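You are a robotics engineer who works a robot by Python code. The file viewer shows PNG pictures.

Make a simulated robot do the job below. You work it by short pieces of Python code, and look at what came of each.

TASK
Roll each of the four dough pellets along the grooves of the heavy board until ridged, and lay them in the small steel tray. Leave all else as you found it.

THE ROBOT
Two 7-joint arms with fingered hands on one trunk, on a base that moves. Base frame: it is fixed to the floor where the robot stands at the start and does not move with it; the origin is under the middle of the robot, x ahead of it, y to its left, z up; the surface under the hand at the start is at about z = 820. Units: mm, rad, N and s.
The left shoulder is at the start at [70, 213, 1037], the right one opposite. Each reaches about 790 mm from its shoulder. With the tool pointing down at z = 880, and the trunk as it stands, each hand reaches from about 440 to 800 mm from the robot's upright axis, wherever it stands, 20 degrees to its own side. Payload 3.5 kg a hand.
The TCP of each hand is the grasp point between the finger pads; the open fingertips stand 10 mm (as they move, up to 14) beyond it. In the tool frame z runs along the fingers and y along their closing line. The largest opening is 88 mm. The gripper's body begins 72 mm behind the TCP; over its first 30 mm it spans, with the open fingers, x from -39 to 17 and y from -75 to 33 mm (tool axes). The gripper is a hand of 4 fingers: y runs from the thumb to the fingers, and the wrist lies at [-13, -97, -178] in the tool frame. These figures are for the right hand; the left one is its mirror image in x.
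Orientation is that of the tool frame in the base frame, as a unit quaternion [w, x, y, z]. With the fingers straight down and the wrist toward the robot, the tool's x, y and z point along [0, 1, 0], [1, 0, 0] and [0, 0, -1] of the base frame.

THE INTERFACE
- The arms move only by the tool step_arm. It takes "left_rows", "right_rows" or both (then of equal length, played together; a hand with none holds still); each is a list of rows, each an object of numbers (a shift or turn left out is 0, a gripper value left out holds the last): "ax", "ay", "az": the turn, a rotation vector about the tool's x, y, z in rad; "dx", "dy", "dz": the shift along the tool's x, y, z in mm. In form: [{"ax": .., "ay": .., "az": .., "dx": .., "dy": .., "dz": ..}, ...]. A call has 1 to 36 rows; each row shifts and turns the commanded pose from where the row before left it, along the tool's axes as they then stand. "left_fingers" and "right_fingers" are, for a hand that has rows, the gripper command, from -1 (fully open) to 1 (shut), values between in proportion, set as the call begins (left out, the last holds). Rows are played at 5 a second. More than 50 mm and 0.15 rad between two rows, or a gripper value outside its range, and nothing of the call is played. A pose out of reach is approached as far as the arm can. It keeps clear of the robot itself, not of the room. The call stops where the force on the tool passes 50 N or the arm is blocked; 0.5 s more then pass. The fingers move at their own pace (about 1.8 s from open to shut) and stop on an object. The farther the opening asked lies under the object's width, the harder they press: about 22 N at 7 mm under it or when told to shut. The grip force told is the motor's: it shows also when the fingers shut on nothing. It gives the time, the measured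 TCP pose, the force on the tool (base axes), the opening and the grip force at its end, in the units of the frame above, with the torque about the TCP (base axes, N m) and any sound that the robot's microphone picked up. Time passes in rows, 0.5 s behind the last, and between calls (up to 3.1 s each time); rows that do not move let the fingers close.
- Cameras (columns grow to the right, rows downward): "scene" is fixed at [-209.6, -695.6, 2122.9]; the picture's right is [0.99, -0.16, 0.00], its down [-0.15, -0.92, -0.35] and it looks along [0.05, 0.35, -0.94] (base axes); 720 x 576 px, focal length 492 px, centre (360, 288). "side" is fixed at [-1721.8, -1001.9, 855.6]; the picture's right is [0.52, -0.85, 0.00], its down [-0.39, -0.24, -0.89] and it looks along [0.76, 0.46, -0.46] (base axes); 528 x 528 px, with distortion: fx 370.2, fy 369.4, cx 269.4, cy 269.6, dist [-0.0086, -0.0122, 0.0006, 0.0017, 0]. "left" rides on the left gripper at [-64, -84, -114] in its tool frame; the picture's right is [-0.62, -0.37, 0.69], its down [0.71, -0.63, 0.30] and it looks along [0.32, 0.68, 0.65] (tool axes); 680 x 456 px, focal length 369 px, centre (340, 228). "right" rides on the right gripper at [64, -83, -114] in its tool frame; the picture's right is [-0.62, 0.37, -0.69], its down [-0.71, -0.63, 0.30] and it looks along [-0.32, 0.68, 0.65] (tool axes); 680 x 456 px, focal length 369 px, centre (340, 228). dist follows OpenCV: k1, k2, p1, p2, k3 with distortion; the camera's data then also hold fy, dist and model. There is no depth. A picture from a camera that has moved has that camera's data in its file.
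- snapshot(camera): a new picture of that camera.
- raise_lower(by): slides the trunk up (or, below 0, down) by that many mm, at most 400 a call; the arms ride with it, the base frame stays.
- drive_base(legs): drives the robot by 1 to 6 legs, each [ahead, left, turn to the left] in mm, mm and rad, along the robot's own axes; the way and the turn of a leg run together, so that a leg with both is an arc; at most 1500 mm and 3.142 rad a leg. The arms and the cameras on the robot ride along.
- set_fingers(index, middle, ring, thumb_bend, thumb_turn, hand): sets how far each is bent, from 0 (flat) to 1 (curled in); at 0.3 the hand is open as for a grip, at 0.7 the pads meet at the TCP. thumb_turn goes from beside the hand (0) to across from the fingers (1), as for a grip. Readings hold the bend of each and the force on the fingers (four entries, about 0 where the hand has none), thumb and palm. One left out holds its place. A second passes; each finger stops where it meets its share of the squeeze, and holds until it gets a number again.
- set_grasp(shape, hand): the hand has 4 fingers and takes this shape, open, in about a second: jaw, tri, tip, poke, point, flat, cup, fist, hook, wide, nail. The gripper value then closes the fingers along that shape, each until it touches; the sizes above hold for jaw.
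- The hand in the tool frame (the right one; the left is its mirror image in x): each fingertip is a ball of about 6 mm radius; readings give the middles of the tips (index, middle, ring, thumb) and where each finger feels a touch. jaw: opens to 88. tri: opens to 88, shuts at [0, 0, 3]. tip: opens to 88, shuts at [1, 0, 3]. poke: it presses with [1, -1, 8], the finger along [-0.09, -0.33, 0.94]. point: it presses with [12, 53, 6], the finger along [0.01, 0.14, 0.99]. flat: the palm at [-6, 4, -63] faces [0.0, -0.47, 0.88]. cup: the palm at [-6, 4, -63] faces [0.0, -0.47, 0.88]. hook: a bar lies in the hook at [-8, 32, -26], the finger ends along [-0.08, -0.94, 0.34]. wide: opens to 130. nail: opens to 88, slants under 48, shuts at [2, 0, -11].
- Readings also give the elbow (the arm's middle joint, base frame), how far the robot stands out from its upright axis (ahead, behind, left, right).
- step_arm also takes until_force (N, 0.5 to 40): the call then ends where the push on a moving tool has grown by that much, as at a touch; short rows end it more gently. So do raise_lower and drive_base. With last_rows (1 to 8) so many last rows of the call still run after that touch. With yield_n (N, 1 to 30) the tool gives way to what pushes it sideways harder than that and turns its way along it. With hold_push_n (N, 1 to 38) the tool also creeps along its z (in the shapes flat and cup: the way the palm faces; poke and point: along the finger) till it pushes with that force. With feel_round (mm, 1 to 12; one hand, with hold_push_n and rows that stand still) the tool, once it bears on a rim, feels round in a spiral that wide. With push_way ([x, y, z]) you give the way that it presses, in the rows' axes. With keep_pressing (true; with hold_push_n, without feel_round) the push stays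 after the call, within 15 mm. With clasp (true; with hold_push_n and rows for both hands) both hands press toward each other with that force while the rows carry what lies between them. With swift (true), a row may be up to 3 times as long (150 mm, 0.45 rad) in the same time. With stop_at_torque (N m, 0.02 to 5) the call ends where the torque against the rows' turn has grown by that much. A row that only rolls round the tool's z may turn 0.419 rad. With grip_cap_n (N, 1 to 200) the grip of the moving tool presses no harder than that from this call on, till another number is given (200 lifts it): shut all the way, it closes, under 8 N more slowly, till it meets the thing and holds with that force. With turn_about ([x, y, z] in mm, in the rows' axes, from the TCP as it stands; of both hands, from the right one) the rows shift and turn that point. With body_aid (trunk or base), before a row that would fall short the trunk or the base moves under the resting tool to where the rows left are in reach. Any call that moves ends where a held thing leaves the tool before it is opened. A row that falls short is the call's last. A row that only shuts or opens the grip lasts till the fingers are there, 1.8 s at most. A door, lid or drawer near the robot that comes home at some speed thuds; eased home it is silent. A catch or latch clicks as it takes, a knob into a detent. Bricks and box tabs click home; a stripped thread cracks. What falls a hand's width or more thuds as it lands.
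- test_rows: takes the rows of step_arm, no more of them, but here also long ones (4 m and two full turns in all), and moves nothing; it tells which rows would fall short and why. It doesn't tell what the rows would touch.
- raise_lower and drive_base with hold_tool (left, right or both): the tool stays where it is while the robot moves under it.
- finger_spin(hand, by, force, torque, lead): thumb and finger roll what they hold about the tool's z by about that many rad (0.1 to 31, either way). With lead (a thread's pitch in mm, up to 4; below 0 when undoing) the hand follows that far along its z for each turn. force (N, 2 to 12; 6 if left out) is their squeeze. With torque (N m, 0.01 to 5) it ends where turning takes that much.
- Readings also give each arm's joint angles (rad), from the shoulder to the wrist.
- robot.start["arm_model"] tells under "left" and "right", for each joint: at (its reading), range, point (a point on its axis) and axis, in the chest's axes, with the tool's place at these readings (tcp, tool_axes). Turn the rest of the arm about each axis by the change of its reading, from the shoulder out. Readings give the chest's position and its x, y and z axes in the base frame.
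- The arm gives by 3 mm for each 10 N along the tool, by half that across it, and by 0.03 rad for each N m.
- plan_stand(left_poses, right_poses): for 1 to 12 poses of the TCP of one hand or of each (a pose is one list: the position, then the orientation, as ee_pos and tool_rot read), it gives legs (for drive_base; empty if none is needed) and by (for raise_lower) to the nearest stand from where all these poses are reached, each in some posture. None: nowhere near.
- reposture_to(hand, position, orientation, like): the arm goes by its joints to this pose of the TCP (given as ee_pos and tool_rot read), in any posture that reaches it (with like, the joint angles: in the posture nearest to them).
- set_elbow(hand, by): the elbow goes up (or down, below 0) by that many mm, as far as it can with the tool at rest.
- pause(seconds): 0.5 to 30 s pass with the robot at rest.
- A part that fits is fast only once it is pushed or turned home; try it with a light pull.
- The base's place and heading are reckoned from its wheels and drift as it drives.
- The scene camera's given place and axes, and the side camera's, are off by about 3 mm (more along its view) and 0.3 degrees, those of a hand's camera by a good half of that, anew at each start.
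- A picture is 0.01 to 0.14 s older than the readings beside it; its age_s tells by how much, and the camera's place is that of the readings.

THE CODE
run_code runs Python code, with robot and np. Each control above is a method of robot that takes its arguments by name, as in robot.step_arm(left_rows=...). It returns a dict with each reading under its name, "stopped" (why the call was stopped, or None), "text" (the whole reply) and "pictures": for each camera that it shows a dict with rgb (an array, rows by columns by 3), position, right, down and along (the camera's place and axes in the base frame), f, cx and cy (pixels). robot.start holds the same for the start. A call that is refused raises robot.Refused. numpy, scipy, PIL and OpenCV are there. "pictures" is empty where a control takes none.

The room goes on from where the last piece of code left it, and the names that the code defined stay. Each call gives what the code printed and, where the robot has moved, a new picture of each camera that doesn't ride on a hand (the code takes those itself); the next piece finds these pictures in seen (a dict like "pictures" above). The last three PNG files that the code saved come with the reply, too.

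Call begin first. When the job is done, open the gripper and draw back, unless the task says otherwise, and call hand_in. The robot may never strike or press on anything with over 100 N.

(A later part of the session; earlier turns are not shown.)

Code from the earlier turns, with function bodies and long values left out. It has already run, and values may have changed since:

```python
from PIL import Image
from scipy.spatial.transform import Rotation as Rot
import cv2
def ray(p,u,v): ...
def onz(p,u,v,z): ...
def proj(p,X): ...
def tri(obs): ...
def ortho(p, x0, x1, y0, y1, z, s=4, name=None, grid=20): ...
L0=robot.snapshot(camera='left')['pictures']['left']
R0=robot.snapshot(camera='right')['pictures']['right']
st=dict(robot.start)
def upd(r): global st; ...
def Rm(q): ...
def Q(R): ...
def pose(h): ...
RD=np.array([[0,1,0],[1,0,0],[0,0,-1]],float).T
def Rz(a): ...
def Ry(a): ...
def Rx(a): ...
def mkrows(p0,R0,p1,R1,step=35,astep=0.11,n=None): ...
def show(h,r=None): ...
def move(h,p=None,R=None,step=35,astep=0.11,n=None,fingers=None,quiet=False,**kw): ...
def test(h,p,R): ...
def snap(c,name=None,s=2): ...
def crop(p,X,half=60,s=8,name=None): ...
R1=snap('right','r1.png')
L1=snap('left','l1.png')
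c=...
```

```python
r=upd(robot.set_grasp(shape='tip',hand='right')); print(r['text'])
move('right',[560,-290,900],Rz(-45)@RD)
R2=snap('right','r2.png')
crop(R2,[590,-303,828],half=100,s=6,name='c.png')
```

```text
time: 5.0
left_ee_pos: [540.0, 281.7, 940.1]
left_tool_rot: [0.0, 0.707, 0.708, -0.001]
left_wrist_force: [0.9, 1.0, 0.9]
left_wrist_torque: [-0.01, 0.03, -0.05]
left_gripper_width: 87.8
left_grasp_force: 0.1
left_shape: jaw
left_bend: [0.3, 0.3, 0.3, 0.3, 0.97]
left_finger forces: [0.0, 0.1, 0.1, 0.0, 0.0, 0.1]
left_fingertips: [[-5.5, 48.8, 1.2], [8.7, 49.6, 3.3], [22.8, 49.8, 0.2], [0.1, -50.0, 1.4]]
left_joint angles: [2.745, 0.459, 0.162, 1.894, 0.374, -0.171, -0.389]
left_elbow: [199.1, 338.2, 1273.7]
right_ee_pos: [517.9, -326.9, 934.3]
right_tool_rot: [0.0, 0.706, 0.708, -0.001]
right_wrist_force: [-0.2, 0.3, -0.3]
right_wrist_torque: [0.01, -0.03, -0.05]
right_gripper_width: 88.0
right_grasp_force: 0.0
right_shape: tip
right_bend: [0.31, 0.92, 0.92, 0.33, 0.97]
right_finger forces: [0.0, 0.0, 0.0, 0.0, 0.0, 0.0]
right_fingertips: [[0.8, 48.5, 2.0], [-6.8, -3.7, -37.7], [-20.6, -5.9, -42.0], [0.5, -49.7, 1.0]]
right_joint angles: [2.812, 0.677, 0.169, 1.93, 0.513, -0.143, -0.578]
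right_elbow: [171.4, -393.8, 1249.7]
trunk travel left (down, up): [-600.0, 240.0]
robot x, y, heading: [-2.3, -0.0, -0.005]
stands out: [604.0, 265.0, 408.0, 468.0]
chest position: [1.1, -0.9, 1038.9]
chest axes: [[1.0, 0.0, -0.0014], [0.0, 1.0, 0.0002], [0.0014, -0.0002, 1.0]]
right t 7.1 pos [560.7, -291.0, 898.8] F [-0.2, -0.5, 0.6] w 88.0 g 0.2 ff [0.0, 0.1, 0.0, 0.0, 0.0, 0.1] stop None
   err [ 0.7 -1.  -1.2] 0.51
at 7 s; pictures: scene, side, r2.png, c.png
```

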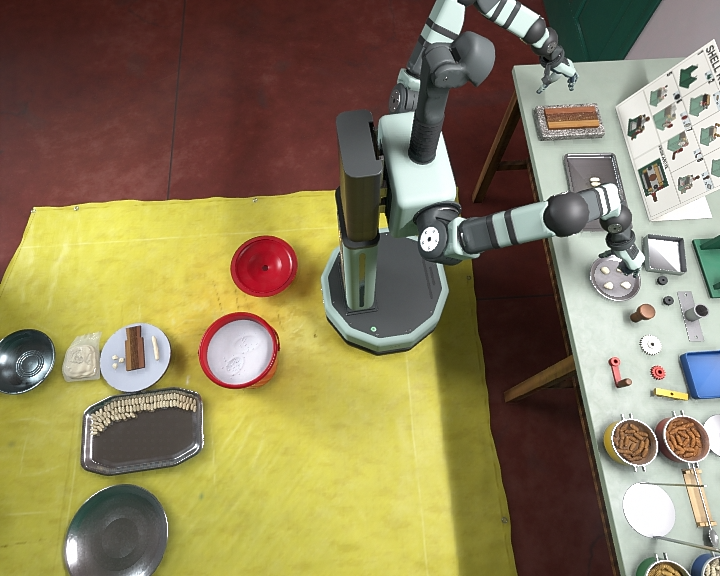

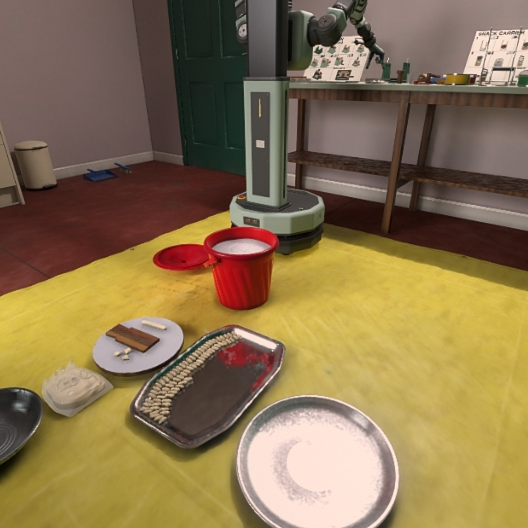

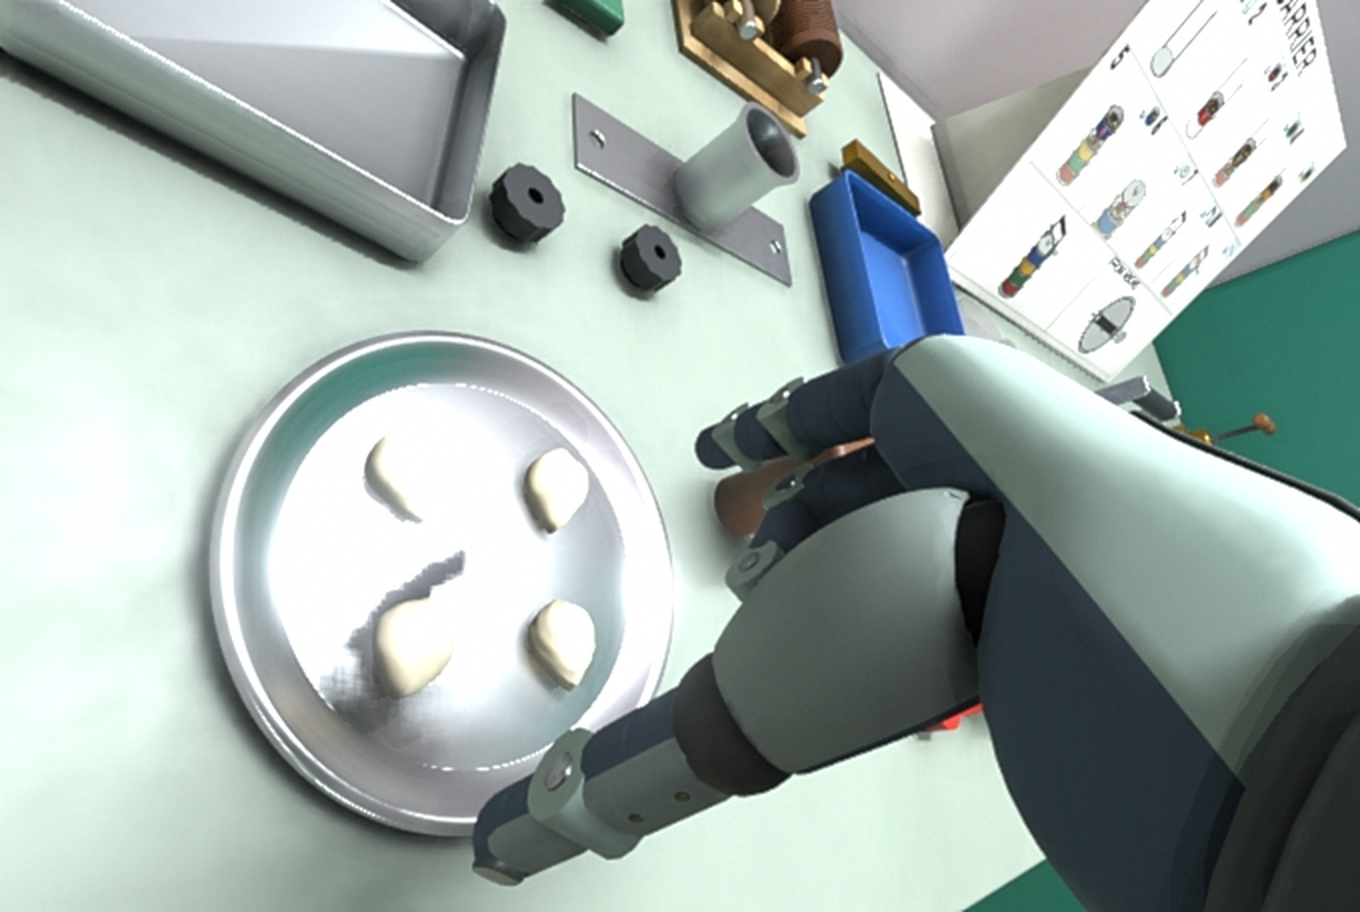

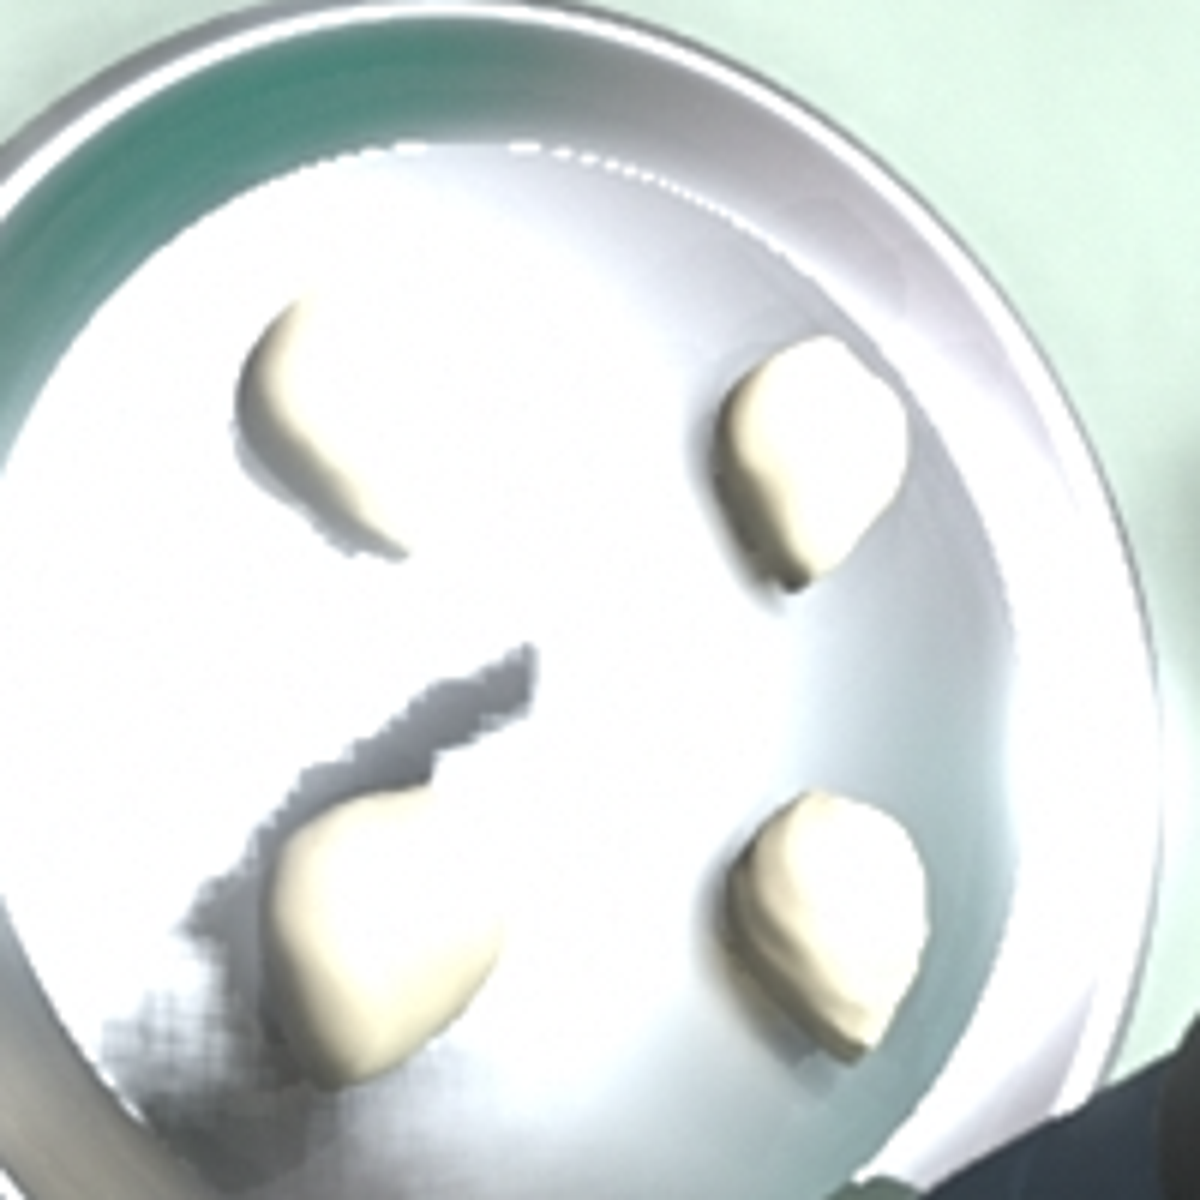

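```python
P={}
for k,a,b in [('FL',(468,368),(403,473)),('FR',(556,468),(556,488)),('NL',(379,441),(415,647)),('NR',(476,549),(563,642))]:
    X,e=tri([(R1,a[0]/2,a[1]/2),(R2,b[0]/2,b[1]/2)]);P[k]=X;print(k,X.round(1),e)
a=ortho(R1,520,660,-370,-240,829,s=6,grid=10);b=ortho(R2,520,660,-370,-240,829,s=6,grid=10)
Image.fromarray(np.hstack([a,b])).save('a.png')
r=upd(robot.set_grasp(shape='flat',hand='left'))
for k in st:
    if k.startswith('left'): print(k,st[k])
L2=snap('left','l.png')
```

```text
FL [ 607.7 -279.1  830.5] [array([-0.9,  0. ]), array([ 0.9, -0.8])]
FR [ 603.7 -327.2  832.9] [array([-0.5,  0.1]), array([ 0.4, -0.4])]
NL [ 560.9 -276.4  832.7] [array([-0.1,  0. ]), array([ 0.1, -0.1])]
NR [ 556.8 -322.1  832.4] [array([-0.8,  0.1]), array([ 0.6, -0.6])]
left_ee_pos [540.0, 282.1, 939.9]
left_tool_rot [0.0, 0.707, 0.708, -0.001]
left_wrist_force [0.7, -0.9, -0.4]
left_wrist_torque [0.02, 0.0, -0.06]
left_gripper_width 0.0
left_grasp_force 0.0
left_shape flat
left_bend [0.04, 0.02, 0.02, 0.32, 0.08]
left_finger forces [0.0, 0.0, 0.1, 0.0, 0.0, 0.1]
left_fingertips [[-9.1, 75.8, -15.2], [8.4, 87.7, -14.4], [27.2, 80.1, -17.9], [-40.8, 43.7, -37.9]]
left_joint angles [2.747, 0.459, 0.162, 1.894, 0.374, -0.173, -0.389]
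left_elbow [199.1, 338.2, 1273.7]
left joints allow a turn about the tool's z of [2.618, -2.618]
at 8 s; pictures: scene, side, a.png, l.png
```

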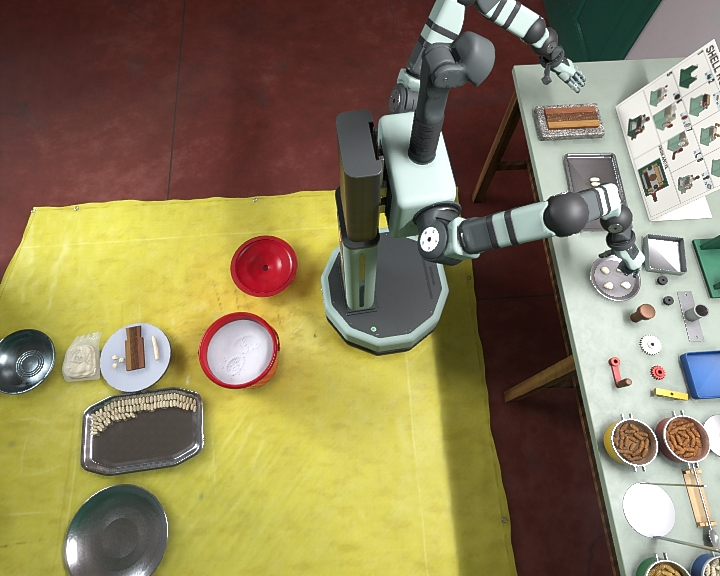

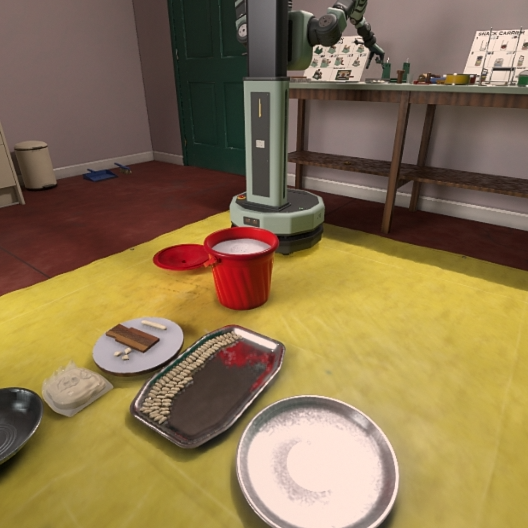

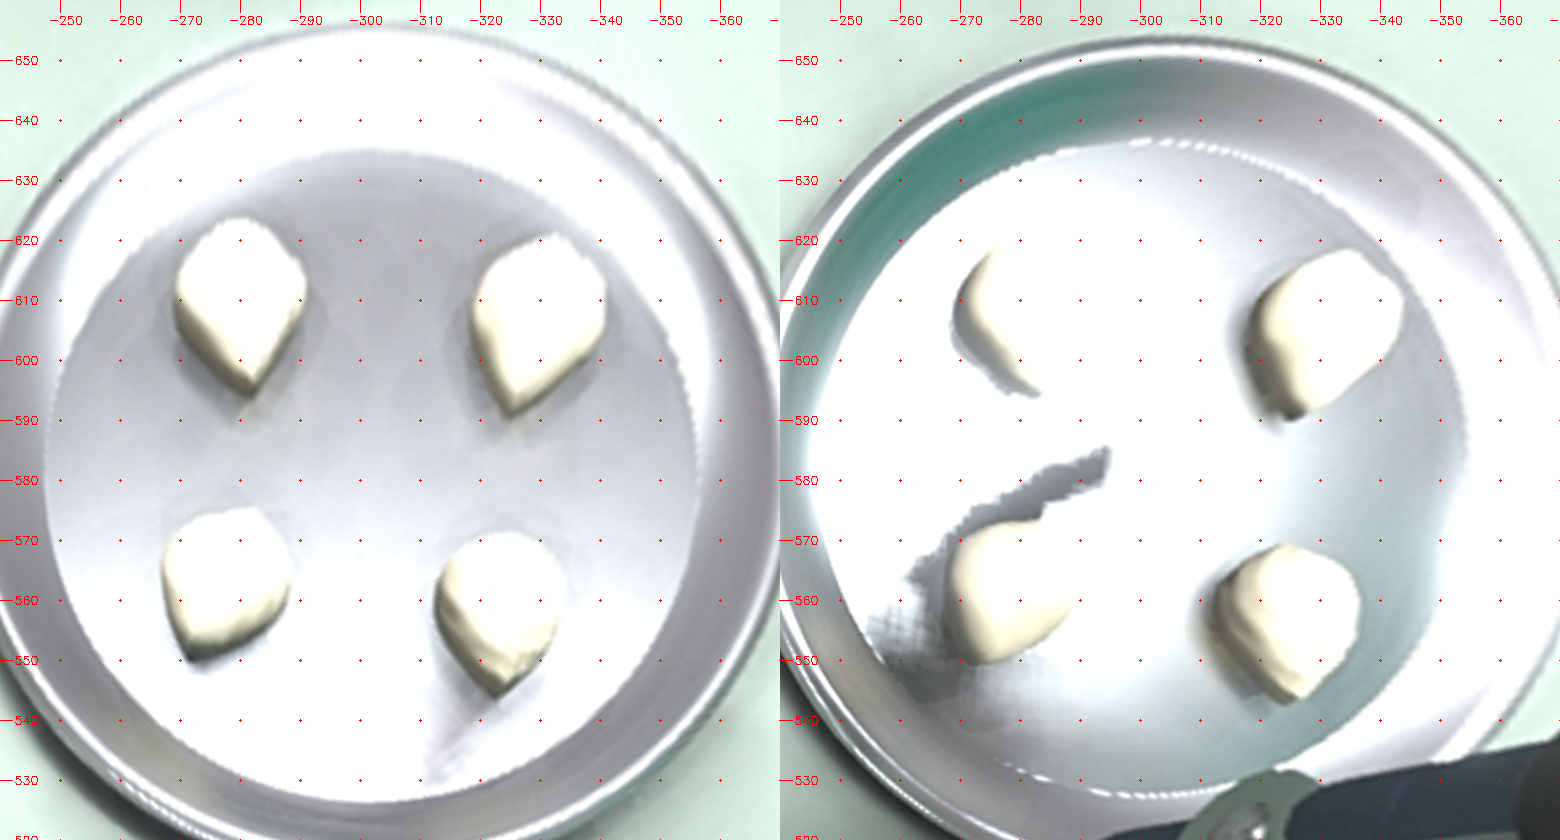

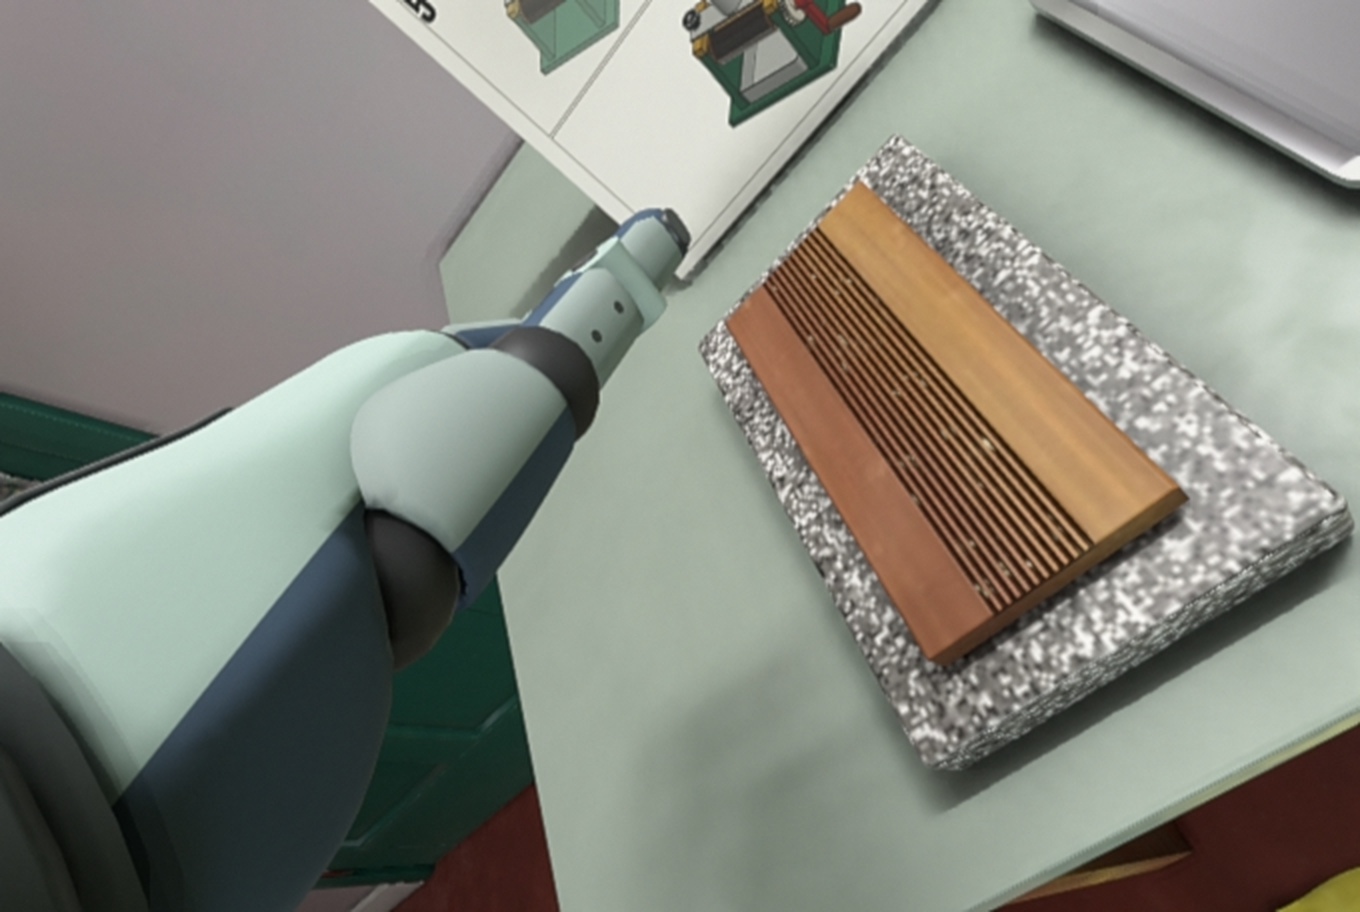

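```python
def PP(p,R): return [float(x) for x in p]+Q(R)
RF=Rz(-5)@Ry(-28.1)@RD
rp=[PP([560,-276,830],Rz(-65)@RD),PP([606,-327,830],Rz(-65)@RD),PP([560,-322,900],Rz(-65)@RD),PP([570,240,865],Rz(25)@RD),PP([570,240,920],Rz(25)@RD),PP([610,100,880],Rz(100)@Ry(-25)@RD)]
lp=[PP([500,245,820],RF),PP([640,235,820],RF),PP([650,235,865],Rz(-5)@RD),PP([620,60,830],Rz(-60)@RD),PP([540,400,950],RD)]
r=robot.plan_stand(left_poses=lp,right_poses=rp);print(r['text'])
r=robot.plan_stand(right_poses=rp);print(r['text'])
r=robot.plan_stand(left_poses=lp);print(r['text'])
```

```text
legs: [[150.0, 0.0, 0.0], [0.0, 0.0, 0.262]]
by: 100.0
legs: [[150.0, 75.0, 0.0]]
by: 0.0
legs: [[0.0, 0.0, -0.262]]
by: 0.0
at 8 s; pictures: scene, side
```

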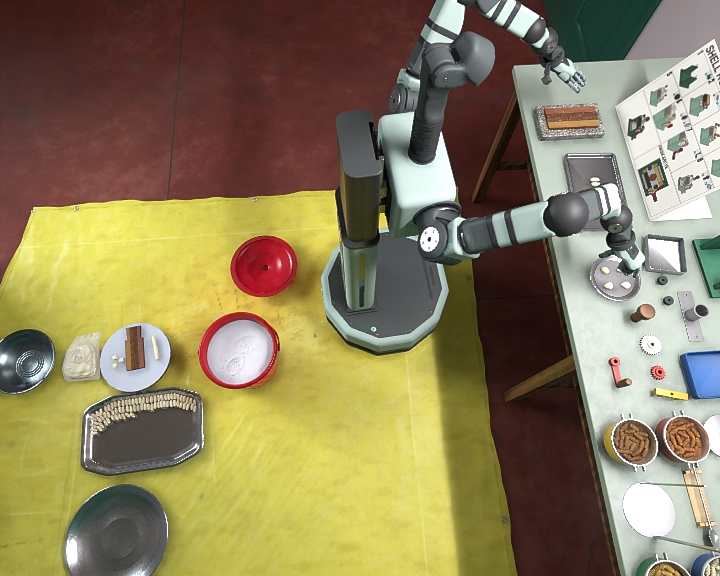

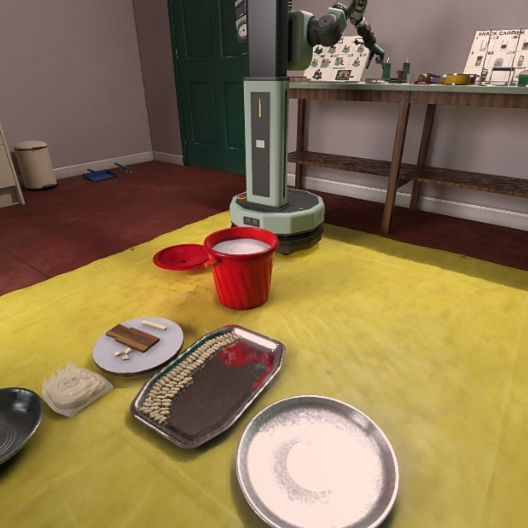

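```python
from scipy.optimize import least_squares
AM=robot.start['arm_model']
def fk(h,q):
    m=AM[h];R=np.eye(3);t=np.zeros(3);pts=[]
    for i in range(7):
        a=np.array(m['axis'][i]);a=a/np.linalg.norm(a);p=np.array(m['point'][i])
        pts.append(R@p+t)
        Ri=Rot.from_rotvec(a*(q[i]-m['at'][i])).as_matrix()
        t=R@(p-Ri@p)+t;R=R@Ri
    return R@np.array(m['tcp'])+t,R@np.array(m['tool_axes']).T,np.array(pts)
def ik(h,p,R,base=(0,0,0),dz=0,q0=None):
    B=Rz(base[2]);c=np.array([base[0]+1,base[1]-1,1039+dz])
    pl=B.T@(np.array(p)-c);Rl=B.T@R
    rg=np.array(AM[h]['range']);q0=np.array(AM[h]['at']) if q0 is None else np.array(q0)
    mid=rg.mean(1);hw=(rg[:,1]-rg[:,0])/2
    def f(q):
        t,Rr,_=fk(h,q)
        return np.r_[(t-pl),200*Rot.from_matrix(Rl.T@Rr).as_rotvec(),0.3*(q-q0),1.0*((q-mid)/hw)**5]
    s=least_squares(f,np.clip(q0,rg[:,0]+.02,rg[:,1]-.02),bounds=(rg[:,0]+.01,rg[:,1]-.01))
    e=np.linalg.norm(s.fun[:6]);pts=fk(h,s.x)[2]@B.T+c
    return s.x,e,pts
np.set_printoptions(precision=2,suppress=True,linewidth=160)
for base,dz in [((60,60,0),0),((80,60,0),60),((60,120,0),60),((100,60,0),100)]:
    print(base,dz)
    for h,L in (('right',rp),('left',lp)):
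        for x in L:
            q,e,pts=ik(h,x[:3],Rm(x[3:]),base,dz)
            print('  ',h,x[:3],q,round(e,1),'elbow',pts[3].round())
```

```text
(60, 60, 0) 0
   right [560.0, -276.0, 830.0] [ 2.38  0.25  0.27  1.88  0.93 -0.08  0.8 ] 0.0 elbow [ 348. -219. 1227.]
   right [606.0, -327.0, 830.0] [ 2.29  0.32  0.22  1.61  0.89 -0.12  0.58] 0.0 elbow [ 360. -241. 1202.]
   right [560.0, -322.0, 900.0] [ 2.57  0.34  0.2   1.84  0.97 -0.18  0.57] 0.0 elbow [ 305. -248. 1257.]
   right [570.0, 240.0, 865.0] [ 1.97 -0.29  1.28  1.2   1.03  0.07 -0.44] 0.0 elbow [ 385.  -42. 1136.]
   right [570.0, 240.0, 920.0] [ 2.13 -0.3   1.25  1.17  1.01 -0.1  -0.41] 0.0 elbow [ 366.  -39. 1175.]
   right [610.0, 100.0, 880.0] [ 1.82  0.25  0.82  1.08 -0.41 -0.96 -1.34] 0.0 elbow [ 417. -206. 1089.]
   left [500.0, 245.0, 820.0] [ 2.02  0.5  -0.03  2.5  -1.46  1.16 -1.88] 10.2 elbow [ 376.  413. 1123.]
   left [640.0, 235.0, 820.0] [ 2.24  0.33  0.25  2.03  0.01  0.87 -0.43] 0.0 elbow [ 368.  361. 1189.]
   left [650.0, 235.0, 865.0] [ 2.36  0.33  0.47  1.72  0.46 -0.02 -0.33] 0.0 elbow [ 348.  356. 1219.]
   left [620.0, 60.0, 830.0] [ 2.15  0.14  0.57  1.5   0.04 -0.32 -0.95] 0.0 elbow [ 390.  297. 1177.]
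   left [540.0, 400.0, 950.0] [ 2.64  1.15  0.83  1.98  1.18 -0.02 -0.8 ] 0.0 elbow [ 214.  533. 1150.]
(80, 60, 0) 60
   right [560.0, -276.0, 830.0] [2.24 0.26 0.26 1.94 0.9  0.07 0.91] 0.0 elbow [ 392. -222. 1254.]
   right [606.0, -327.0, 830.0] [2.18 0.36 0.23 1.68 0.87 0.03 0.66] 0.0 elbow [ 395. -251. 1233.]
   right [560.0, -322.0, 900.0] [ 2.47  0.37  0.19  1.95  0.92 -0.01  0.69] 0.0 elbow [ 344. -257. 1296.]
   right [570.0, 240.0, 865.0] [ 1.8  -0.28  1.3   1.27  1.04  0.28 -0.44] 0.0 elbow [ 420.  -46. 1154.]
   right [570.0, 240.0, 920.0] [ 1.99 -0.28  1.28  1.3   1.04  0.11 -0.36] 0.0 elbow [ 405.  -44. 1202.]
   right [610.0, 100.0, 880.0] [ 1.75  0.25  0.73  1.16 -0.46 -0.84 -1.41] 0.0 elbow [ 439. -208. 1129.]
   left [500.0, 245.0, 820.0] [2.   0.22 0.29 2.48 0.66 1.56 0.28] 0.0 elbow [ 424.  328. 1194.]
   left [640.0, 235.0, 820.0] [ 2.07  0.22  0.13  2.01 -0.19  1.03 -0.46] 0.0 elbow [ 416.  334. 1211.]
   left [650.0, 235.0, 865.0] [ 2.27  0.31  0.4   1.8   0.37  0.15 -0.29] 0.0 elbow [ 384.  351. 1260.]
   left [620.0, 60.0, 830.0] [ 2.04  0.13  0.54  1.57  0.   -0.17 -1.  ] 0.0 elbow [ 423.  296. 1209.]
   left [540.0, 400.0, 950.0] [ 2.54  1.28  0.82  2.12  1.14  0.14 -0.8 ] 0.0 elbow [ 224.  549. 1171.]
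(60, 120, 0) 60
   right [560.0, -276.0, 830.0] [2.23 0.4  0.2  1.8  0.86 0.09 0.69] 0.0 elbow [ 363. -204. 1242.]
   right [606.0, -327.0, 830.0] [2.13 0.47 0.2  1.49 0.82 0.01 0.45] 0.0 elbow [ 369. -223. 1214.]
   right [560.0, -322.0, 900.0] [ 2.44  0.49  0.12  1.77  0.88 -0.01  0.48] 0.0 elbow [ 320. -230. 1279.]
   right [570.0, 240.0, 865.0] [ 1.93 -0.12  1.12  1.48  0.87  0.2  -0.37] 0.0 elbow [ 405.  -32. 1187.]
   right [570.0, 240.0, 920.0] [ 2.08 -0.12  1.13  1.5   0.88  0.07 -0.32] 0.0 elbow [ 388.  -32. 1229.]
   right [610.0, 100.0, 880.0] [ 1.72  0.35  0.75  1.07 -0.46 -1.   -1.45] 0.0 elbow [ 414. -176. 1118.]
   left [500.0, 245.0, 820.0] [ 1.88  0.47  0.56  2.39  0.24  1.49 -0.51] 0.0 elbow [ 395.  451. 1156.]
   left [640.0, 235.0, 820.0] [ 2.01  0.16  0.41  1.91  0.25  1.   -0.2 ] 0.0 elbow [ 406.  368. 1197.]
   left [650.0, 235.0, 865.0] [ 2.19  0.17  0.52  1.67  0.47  0.1  -0.2 ] 0.0 elbow [ 383.  369. 1247.]
   left [620.0, 60.0, 830.0] [ 1.93  0.01  0.69  1.35  0.14 -0.23 -0.99] 0.0 elbow [ 413.  318. 1182.]
   left [540.0, 400.0, 950.0] [ 2.52  1.01  0.74  2.14  1.    0.16 -0.56] 0.0 elbow [ 248.  571. 1225.]
(100, 60, 0) 100
   right [560.0, -276.0, 830.0] [2.14 0.26 0.25 1.97 0.89 0.19 0.99] 0.0 elbow [ 426. -223. 1268.]
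   right [606.0, -327.0, 830.0] [2.09 0.38 0.23 1.72 0.85 0.14 0.72] 0.0 elbow [ 423. -258. 1251.]
   right [560.0, -322.0, 900.0] [2.39 0.39 0.17 2.02 0.89 0.11 0.78] 0.0 elbow [ 378. -262. 1318.]
   right [570.0, 240.0, 865.0] [ 1.68 -0.27  1.32  1.32  1.06  0.42 -0.44] 0.0 elbow [ 445.  -47. 1161.]
   right [570.0, 240.0, 920.0] [ 1.88 -0.28  1.29  1.37  1.06  0.25 -0.32] 0.0 elbow [ 434.  -45. 1215.]
   right [610.0, 100.0, 880.0] [ 1.71  0.25  0.67  1.23 -0.49 -0.75 -1.47] 0.0 elbow [ 460. -209. 1156.]
   left [500.0, 245.0, 820.0] [1.82 0.21 0.25 2.41 0.58 1.69 0.22] 0.0 elbow [ 458.  325. 1183.]
   left [640.0, 235.0, 820.0] [ 1.95  0.13  0.04  2.   -0.34  1.14 -0.47] 0.0 elbow [ 452.  309. 1219.]
   left [650.0, 235.0, 865.0] [ 2.2   0.3   0.36  1.86  0.32  0.27 -0.28] 0.0 elbow [ 416.  349. 1283.]
   left [620.0, 60.0, 830.0] [ 1.97  0.13  0.52  1.61 -0.02 -0.06 -1.03] 0.0 elbow [ 451.  295. 1229.]
   left [540.0, 400.0, 950.0] [ 2.47  1.39  0.81  2.21  1.12  0.26 -0.83] 0.0 elbow [ 231.  559. 1182.]
at 8 s; pictures: none, as the robot has not moved
```

```python
for base,dz in [((30,130,0),60)]:
    for h,L in (('right',rp),('left',lp)):
        for x in L:
            q,e,pts=ik(h,x[:3],Rm(x[3:]),base,dz)
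            print('  ',h,x[:3],q,round(e,1),'elbow',pts[3].round())
r=upd(robot.raise_lower(by=60));print(r['stopped'])
r=upd(robot.drive_base(legs=[[30,130,0]]));print(r['text'])
```

```text
right [560.0, -276.0, 830.0] [2.17 0.4  0.21 1.64 0.85 0.03 0.6 ] 0.0 elbow [ 342. -193. 1229.]
   right [606.0, -327.0, 830.0] [ 2.04  0.45  0.22  1.29  0.81 -0.08  0.38] 0.0 elbow [ 352. -205. 1195.]
   right [560.0, -322.0, 900.0] [ 2.36  0.48  0.14  1.6   0.87 -0.07  0.41] 0.0 elbow [ 306. -216. 1264.]
   right [570.0, 240.0, 865.0] [ 1.92 -0.11  1.08  1.38  0.81  0.14 -0.45] 0.0 elbow [ 377.  -25. 1183.]
   right [570.0, 240.0, 920.0] [ 2.06 -0.11  1.09  1.4   0.83  0.02 -0.41] 0.0 elbow [ 362.  -26. 1222.]
   right [610.0, 100.0, 880.0] [ 1.61  0.3   0.89  0.82 -0.34 -1.17 -1.51] 0.0 elbow [ 389. -150. 1091.]
   left [500.0, 245.0, 820.0] [ 1.78  0.54  0.78  2.29  0.52  1.4  -0.42] 0.0 elbow [ 362.  476. 1133.]
   left [640.0, 235.0, 820.0] [ 1.97  0.14  0.43  1.77  0.25  0.91 -0.23] 0.0 elbow [ 380.  372. 1188.]
   left [650.0, 235.0, 865.0] [ 2.12  0.13  0.53  1.5   0.47  0.02 -0.24] 0.0 elbow [ 363.  365. 1231.]
   left [620.0, 60.0, 830.0] [ 1.86 -0.04  0.71  1.13  0.17 -0.35 -1.02] 0.0 elbow [ 388.  312. 1159.]
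   left [540.0, 400.0, 950.0] [ 2.49  0.88  0.68  2.03  0.88  0.12 -0.54] 0.0 elbow [ 241.  557. 1244.]
None
time: 11.0
left_ee_pos: [569.7, 408.7, 1000.8]
left_tool_rot: [0.001, 0.707, 0.707, -0.002]
left_wrist_force: [0.5, -0.4, -0.6]
left_wrist_torque: [0.03, -0.01, -0.02]
left_gripper_width: 0.0
left_grasp_force: 0.1
left_shape: flat
left_bend: [0.0, 0.0, 0.0, 0.7, 0.0]
left_finger forces: [0.0, 0.0, 0.1, 0.0, 0.1, 0.0]
left_fingertips: [[-9.7, 78.9, -17.7], [9.3, 88.9, -16.4], [26.5, 82.1, -20.3], [-33.9, 46.8, -38.2]]
left_joint angles: [2.744, 0.466, 0.169, 1.895, 0.382, -0.168, -0.394]
left_elbow: [226.9, 470.8, 1327.9]
right_ee_pos: [589.4, -163.0, 958.4]
right_tool_rot: [0.0, 0.925, 0.38, -0.001]
right_wrist_force: [0.2, 0.4, 0.3]
right_wrist_torque: [0.03, 0.02, 0.02]
right_gripper_width: 88.0
right_grasp_force: 0.1
right_shape: tip
right_bend: [0.3, 0.93, 0.95, 0.3, 0.97]
right_finger forces: [0.0, 0.0, 0.0, 0.0, 0.1, 0.0]
right_fingertips: [[0.5, 49.0, 2.2], [-7.0, -2.8, -38.7], [-20.3, -6.7, -45.8], [0.5, -49.7, 1.0]]
right_joint angles: [2.457, 0.278, 0.4, 1.721, 0.927, -0.133, 0.372]
right_elbow: [303.9, -154.7, 1300.9]
trunk travel left (down, up): [-660.0, 180.0]
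robot x, y, heading: [29.7, 128.9, 0.001]
stands out: [638.0, 265.0, 412.0, 349.0]
chest position: [31.7, 128.9, 1099.4]
chest axes: [[1.0, -0.0015, -0.0021], [0.0015, 1.0, -0.0012], [0.0021, 0.0012, 1.0]]
at 11 s; pictures: scene, side
```

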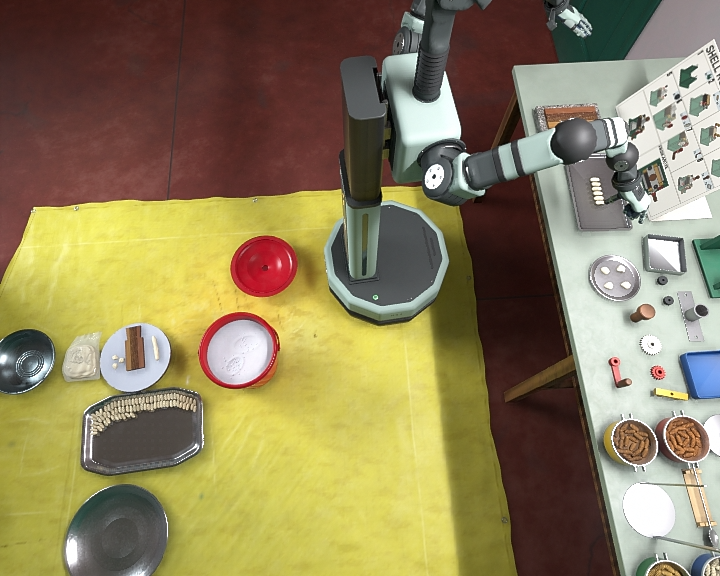

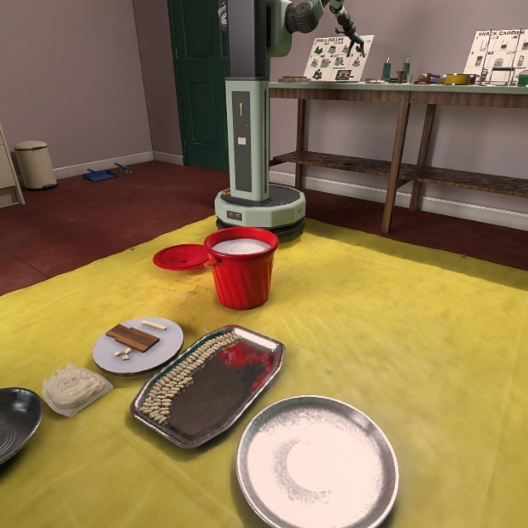

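```python
move('left',[570,330,960],RF)
move('left',[560,245,860],RF)
RV=Rz(85)@Ry(-25)@RD
test('right',[590,70,900],RV)
```

```text
left t 13.1 pos [571.9, 330.0, 960.2] F [0.2, -0.1, -0.1] w 0.0 g 0.0 ff [0.1, 0.0, 0.1, 0.0, 0.0, 0.0] stop None
   err [1.9 0.  0.2] 0.2
left t 14.5 pos [557.7, 244.7, 861.6] F [0.2, -0.5, 0.1] w 0.0 g 0.0 ff [0.0, 0.0, 0.0, 0.0, 0.0, 0.0] stop None
   err [-2.3 -0.3  1.6] 0.43
every row is in reach
right fingertips at the last pose, as now bent (base frame): [[594.0, 114.0, 919.0], [595.0, 49.0, 934.0], [609.0, 42.0, 939.0], [586.0, 24.0, 878.0]]
at 15 s; pictures: scene, side
```

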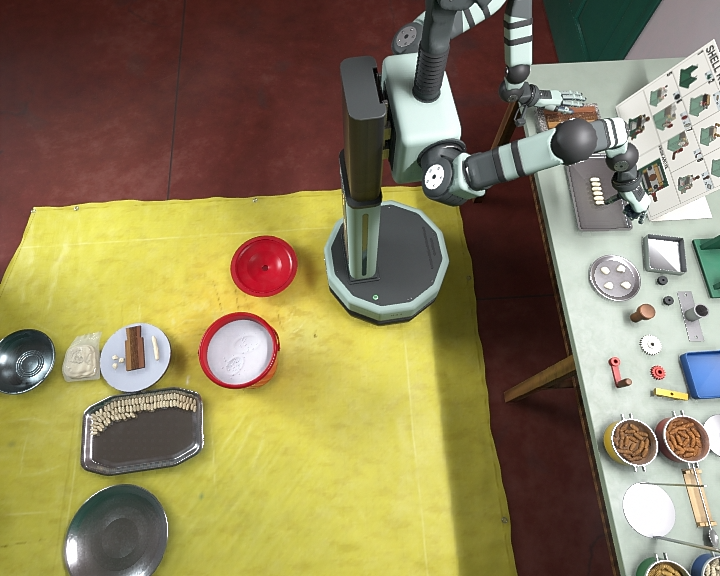

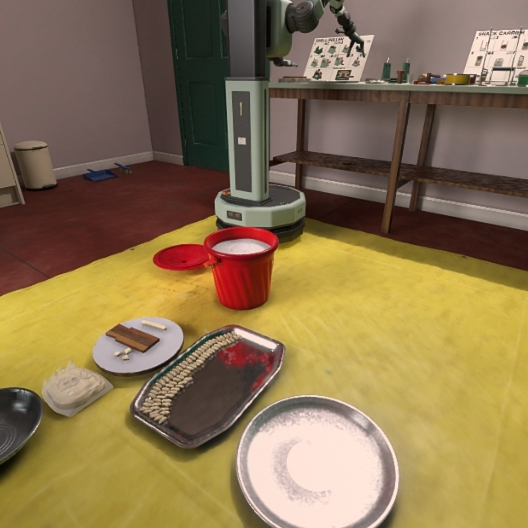

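```python
RV=Rz(65)@Ry(-25)@RD
test('right',[620,80,890],RV)
move('right',[590,-30,950],Rz(30)@Ry(-10)@RD)
move('right',[620,80,890],RV)
def upright(p,target,half_deg=25,size=1000,name=None):
    # virtual camera at same place, looking at target, z up
    o=np.array(p['position']);a=np.array(target,float)-o;a/=np.linalg.norm(a)
    r=np.cross(a,[0,0,1]);r/=np.linalg.norm(r);d=np.cross(a,r)
    f=size/2/np.tan(np.radians(half_deg))
    u,v=np.meshgrid(np.arange(size)+.5-size/2,np.arange(int(size*.75))+.5-size*.375)
    D=a+u[...,None]*r/f+v[...,None]*d/f
    zz=D@np.array(p['along'])
    U=p['cx']+p['f']*(D@np.array(p['right']))/zz-.5;V=p['cy']+p['f']*(D@np.array(p['down']))/zz-.5
    im=cv2.remap(np.ascontiguousarray(p['rgb']),U.astype(np.float32),V.astype(np.float32),cv2.INTER_CUBIC)
    if name: Image.fromarray(im).save(name)
    return dict(rgb=im,position=o,right=r,down=d,along=a,f=f,cx=size/2,cy=size*.375)
R3=snap('right','r.png')
U=upright(R3,[570,245,900],28,1300,'u.png')
```

```text
every row is in reach
right fingertips at the last pose, as now bent (base frame): [[640.0, 120.0, 909.0], [619.0, 58.0, 924.0], [629.0, 47.0, 929.0], [601.0, 38.0, 868.0]]
right t 17.9 pos [590.5, -30.6, 950.3] F [-0.7, -0.2, 0.1] w 88.0 g 0.0 ff [0.0, 0.0, 0.1, 0.0, 0.0, 0.0] stop None
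   err [ 0.5 -0.6  0.3] 0.24
right t 19.8 pos [619.2, 80.5, 892.2] F [-0.2, -0.3, -0.3] w 88.0 g 0.1 ff [0.1, 0.0, 0.1, 0.0, 0.1, 0.0] stop None
   err [-0.8  0.5  2.2] 0.16
at 20 s; pictures: scene, side, r.png, u.png
```

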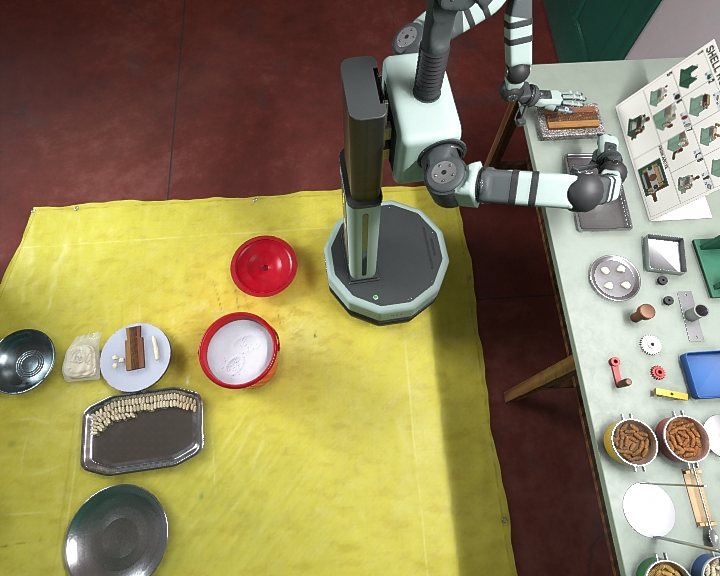

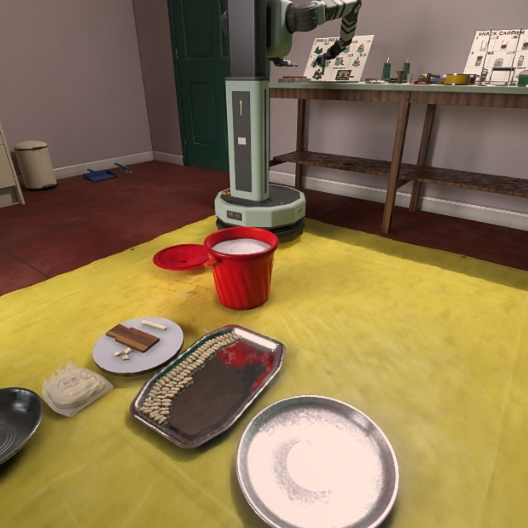

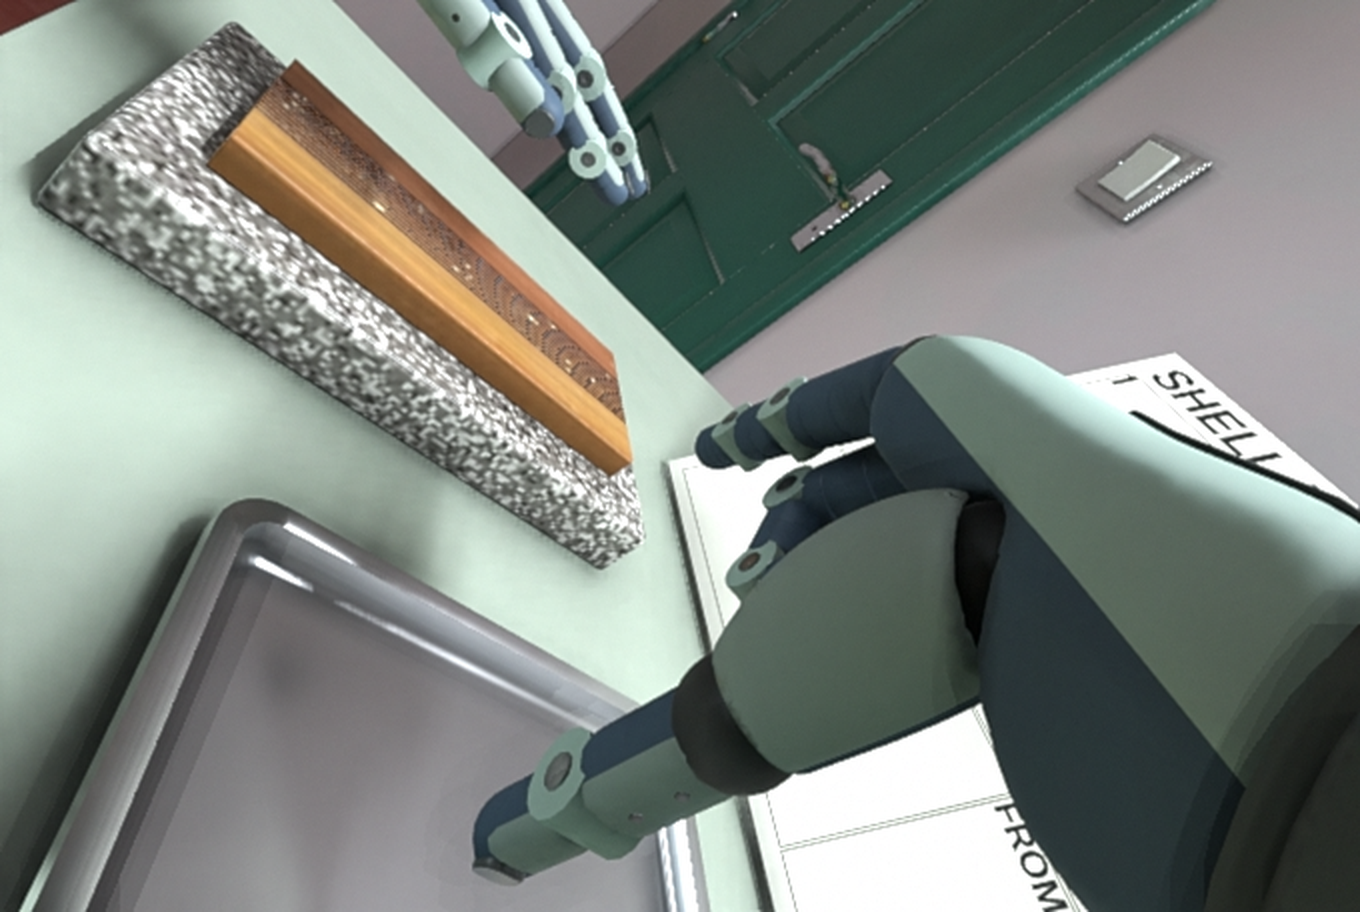

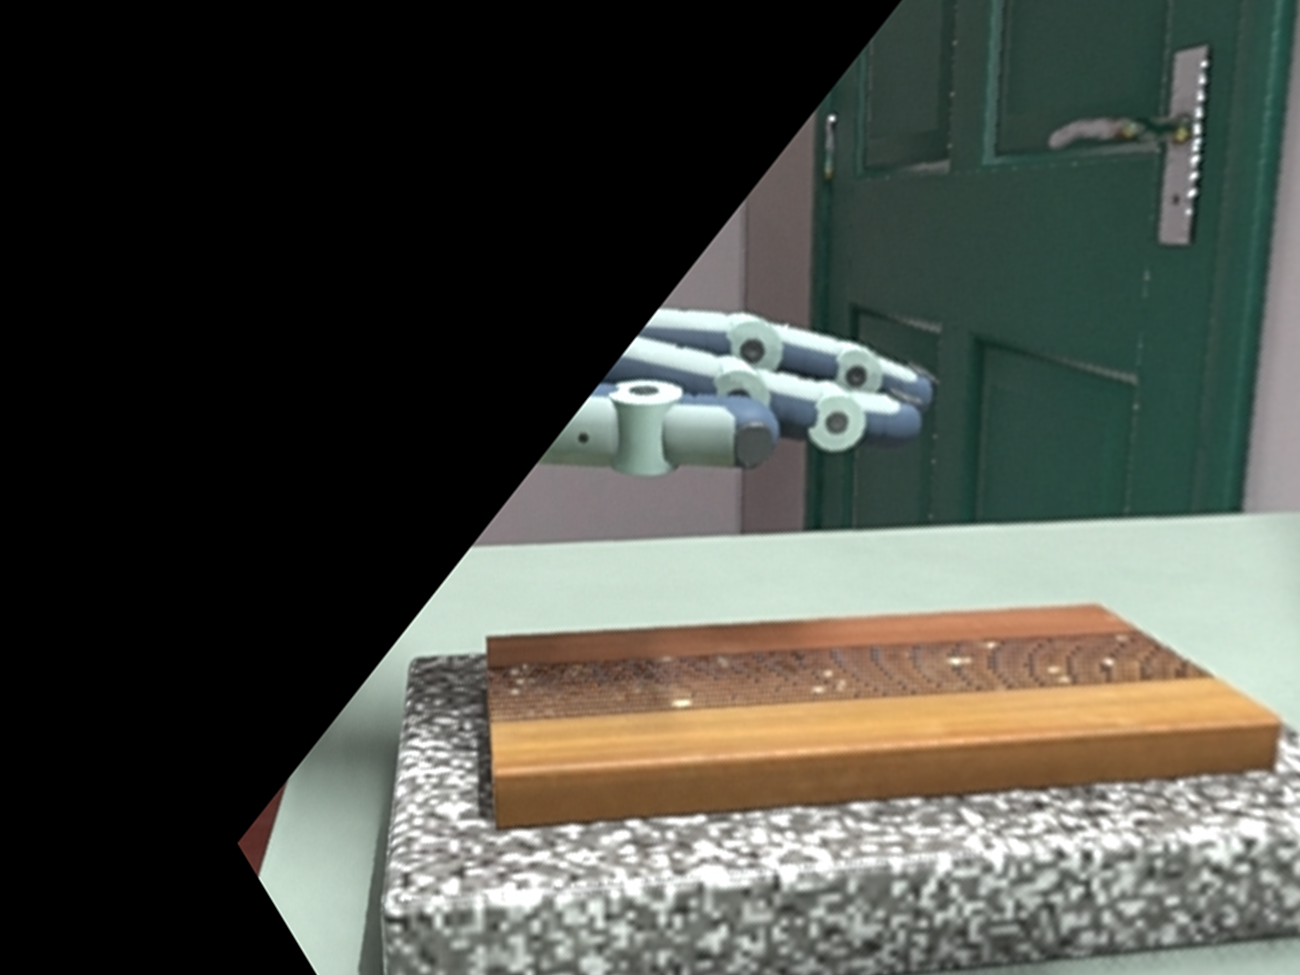

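```python
move('left',[630,240,870],RF)
RV=Rz(82)@Ry(-28)@RD
test('right',[620,70,885],RV)
move('right',[620,70,885],RV)
R4=snap('right','r.png')
U=upright(R4,[610,245,915],28,1400)
im=U['rgb'].copy()
pL,RL=pose('left')
for t in st['left_fingertips']:
    u,v=proj(U,pL+RL@np.array(t));cv2.circle(im,(int(u),int(v)),3,(255,0,0),-1)
for z in range(900,950,10):
    for f_ in range(-100,100,10):
        X=pL+Rz(-5)@np.array([f_,0,0]);X[2]=z
        u,v=proj(U,X);cv2.circle(im,(int(u),int(v)),2 if f_%50 else 4,(255,255,0),-1)
Image.fromarray(im).save('u.png');print(pL,R4['position'])
```

```text
left t 20.8 pos [630.7, 240.7, 869.0] F [0.7, 0.1, 0.1] w 0.0 g 0.0 ff [0.0, 0.0, 0.0, 0.1, 0.0, 0.0] stop None
   err [ 0.7  0.7 -1. ] 0.41
every row is in reach
right fingertips at the last pose, as now bent (base frame): [[627.0, 113.0, 904.0], [624.0, 48.0, 916.0], [638.0, 40.0, 921.0], [614.0, 26.0, 859.0]]
right t 22.0 pos [620.9, 71.0, 882.3] F [0.1, 0.2, 0.3] w 88.0 g 0.0 ff [0.0, 0.0, 0.0, 0.0, 0.0, 0.0] stop None
   err [ 0.9  1.  -2.7] 0.27
[630.7 240.7 869.1] [538.9 -46.9 944.7]
at 22 s; pictures: scene, side, r.png, u.png
```

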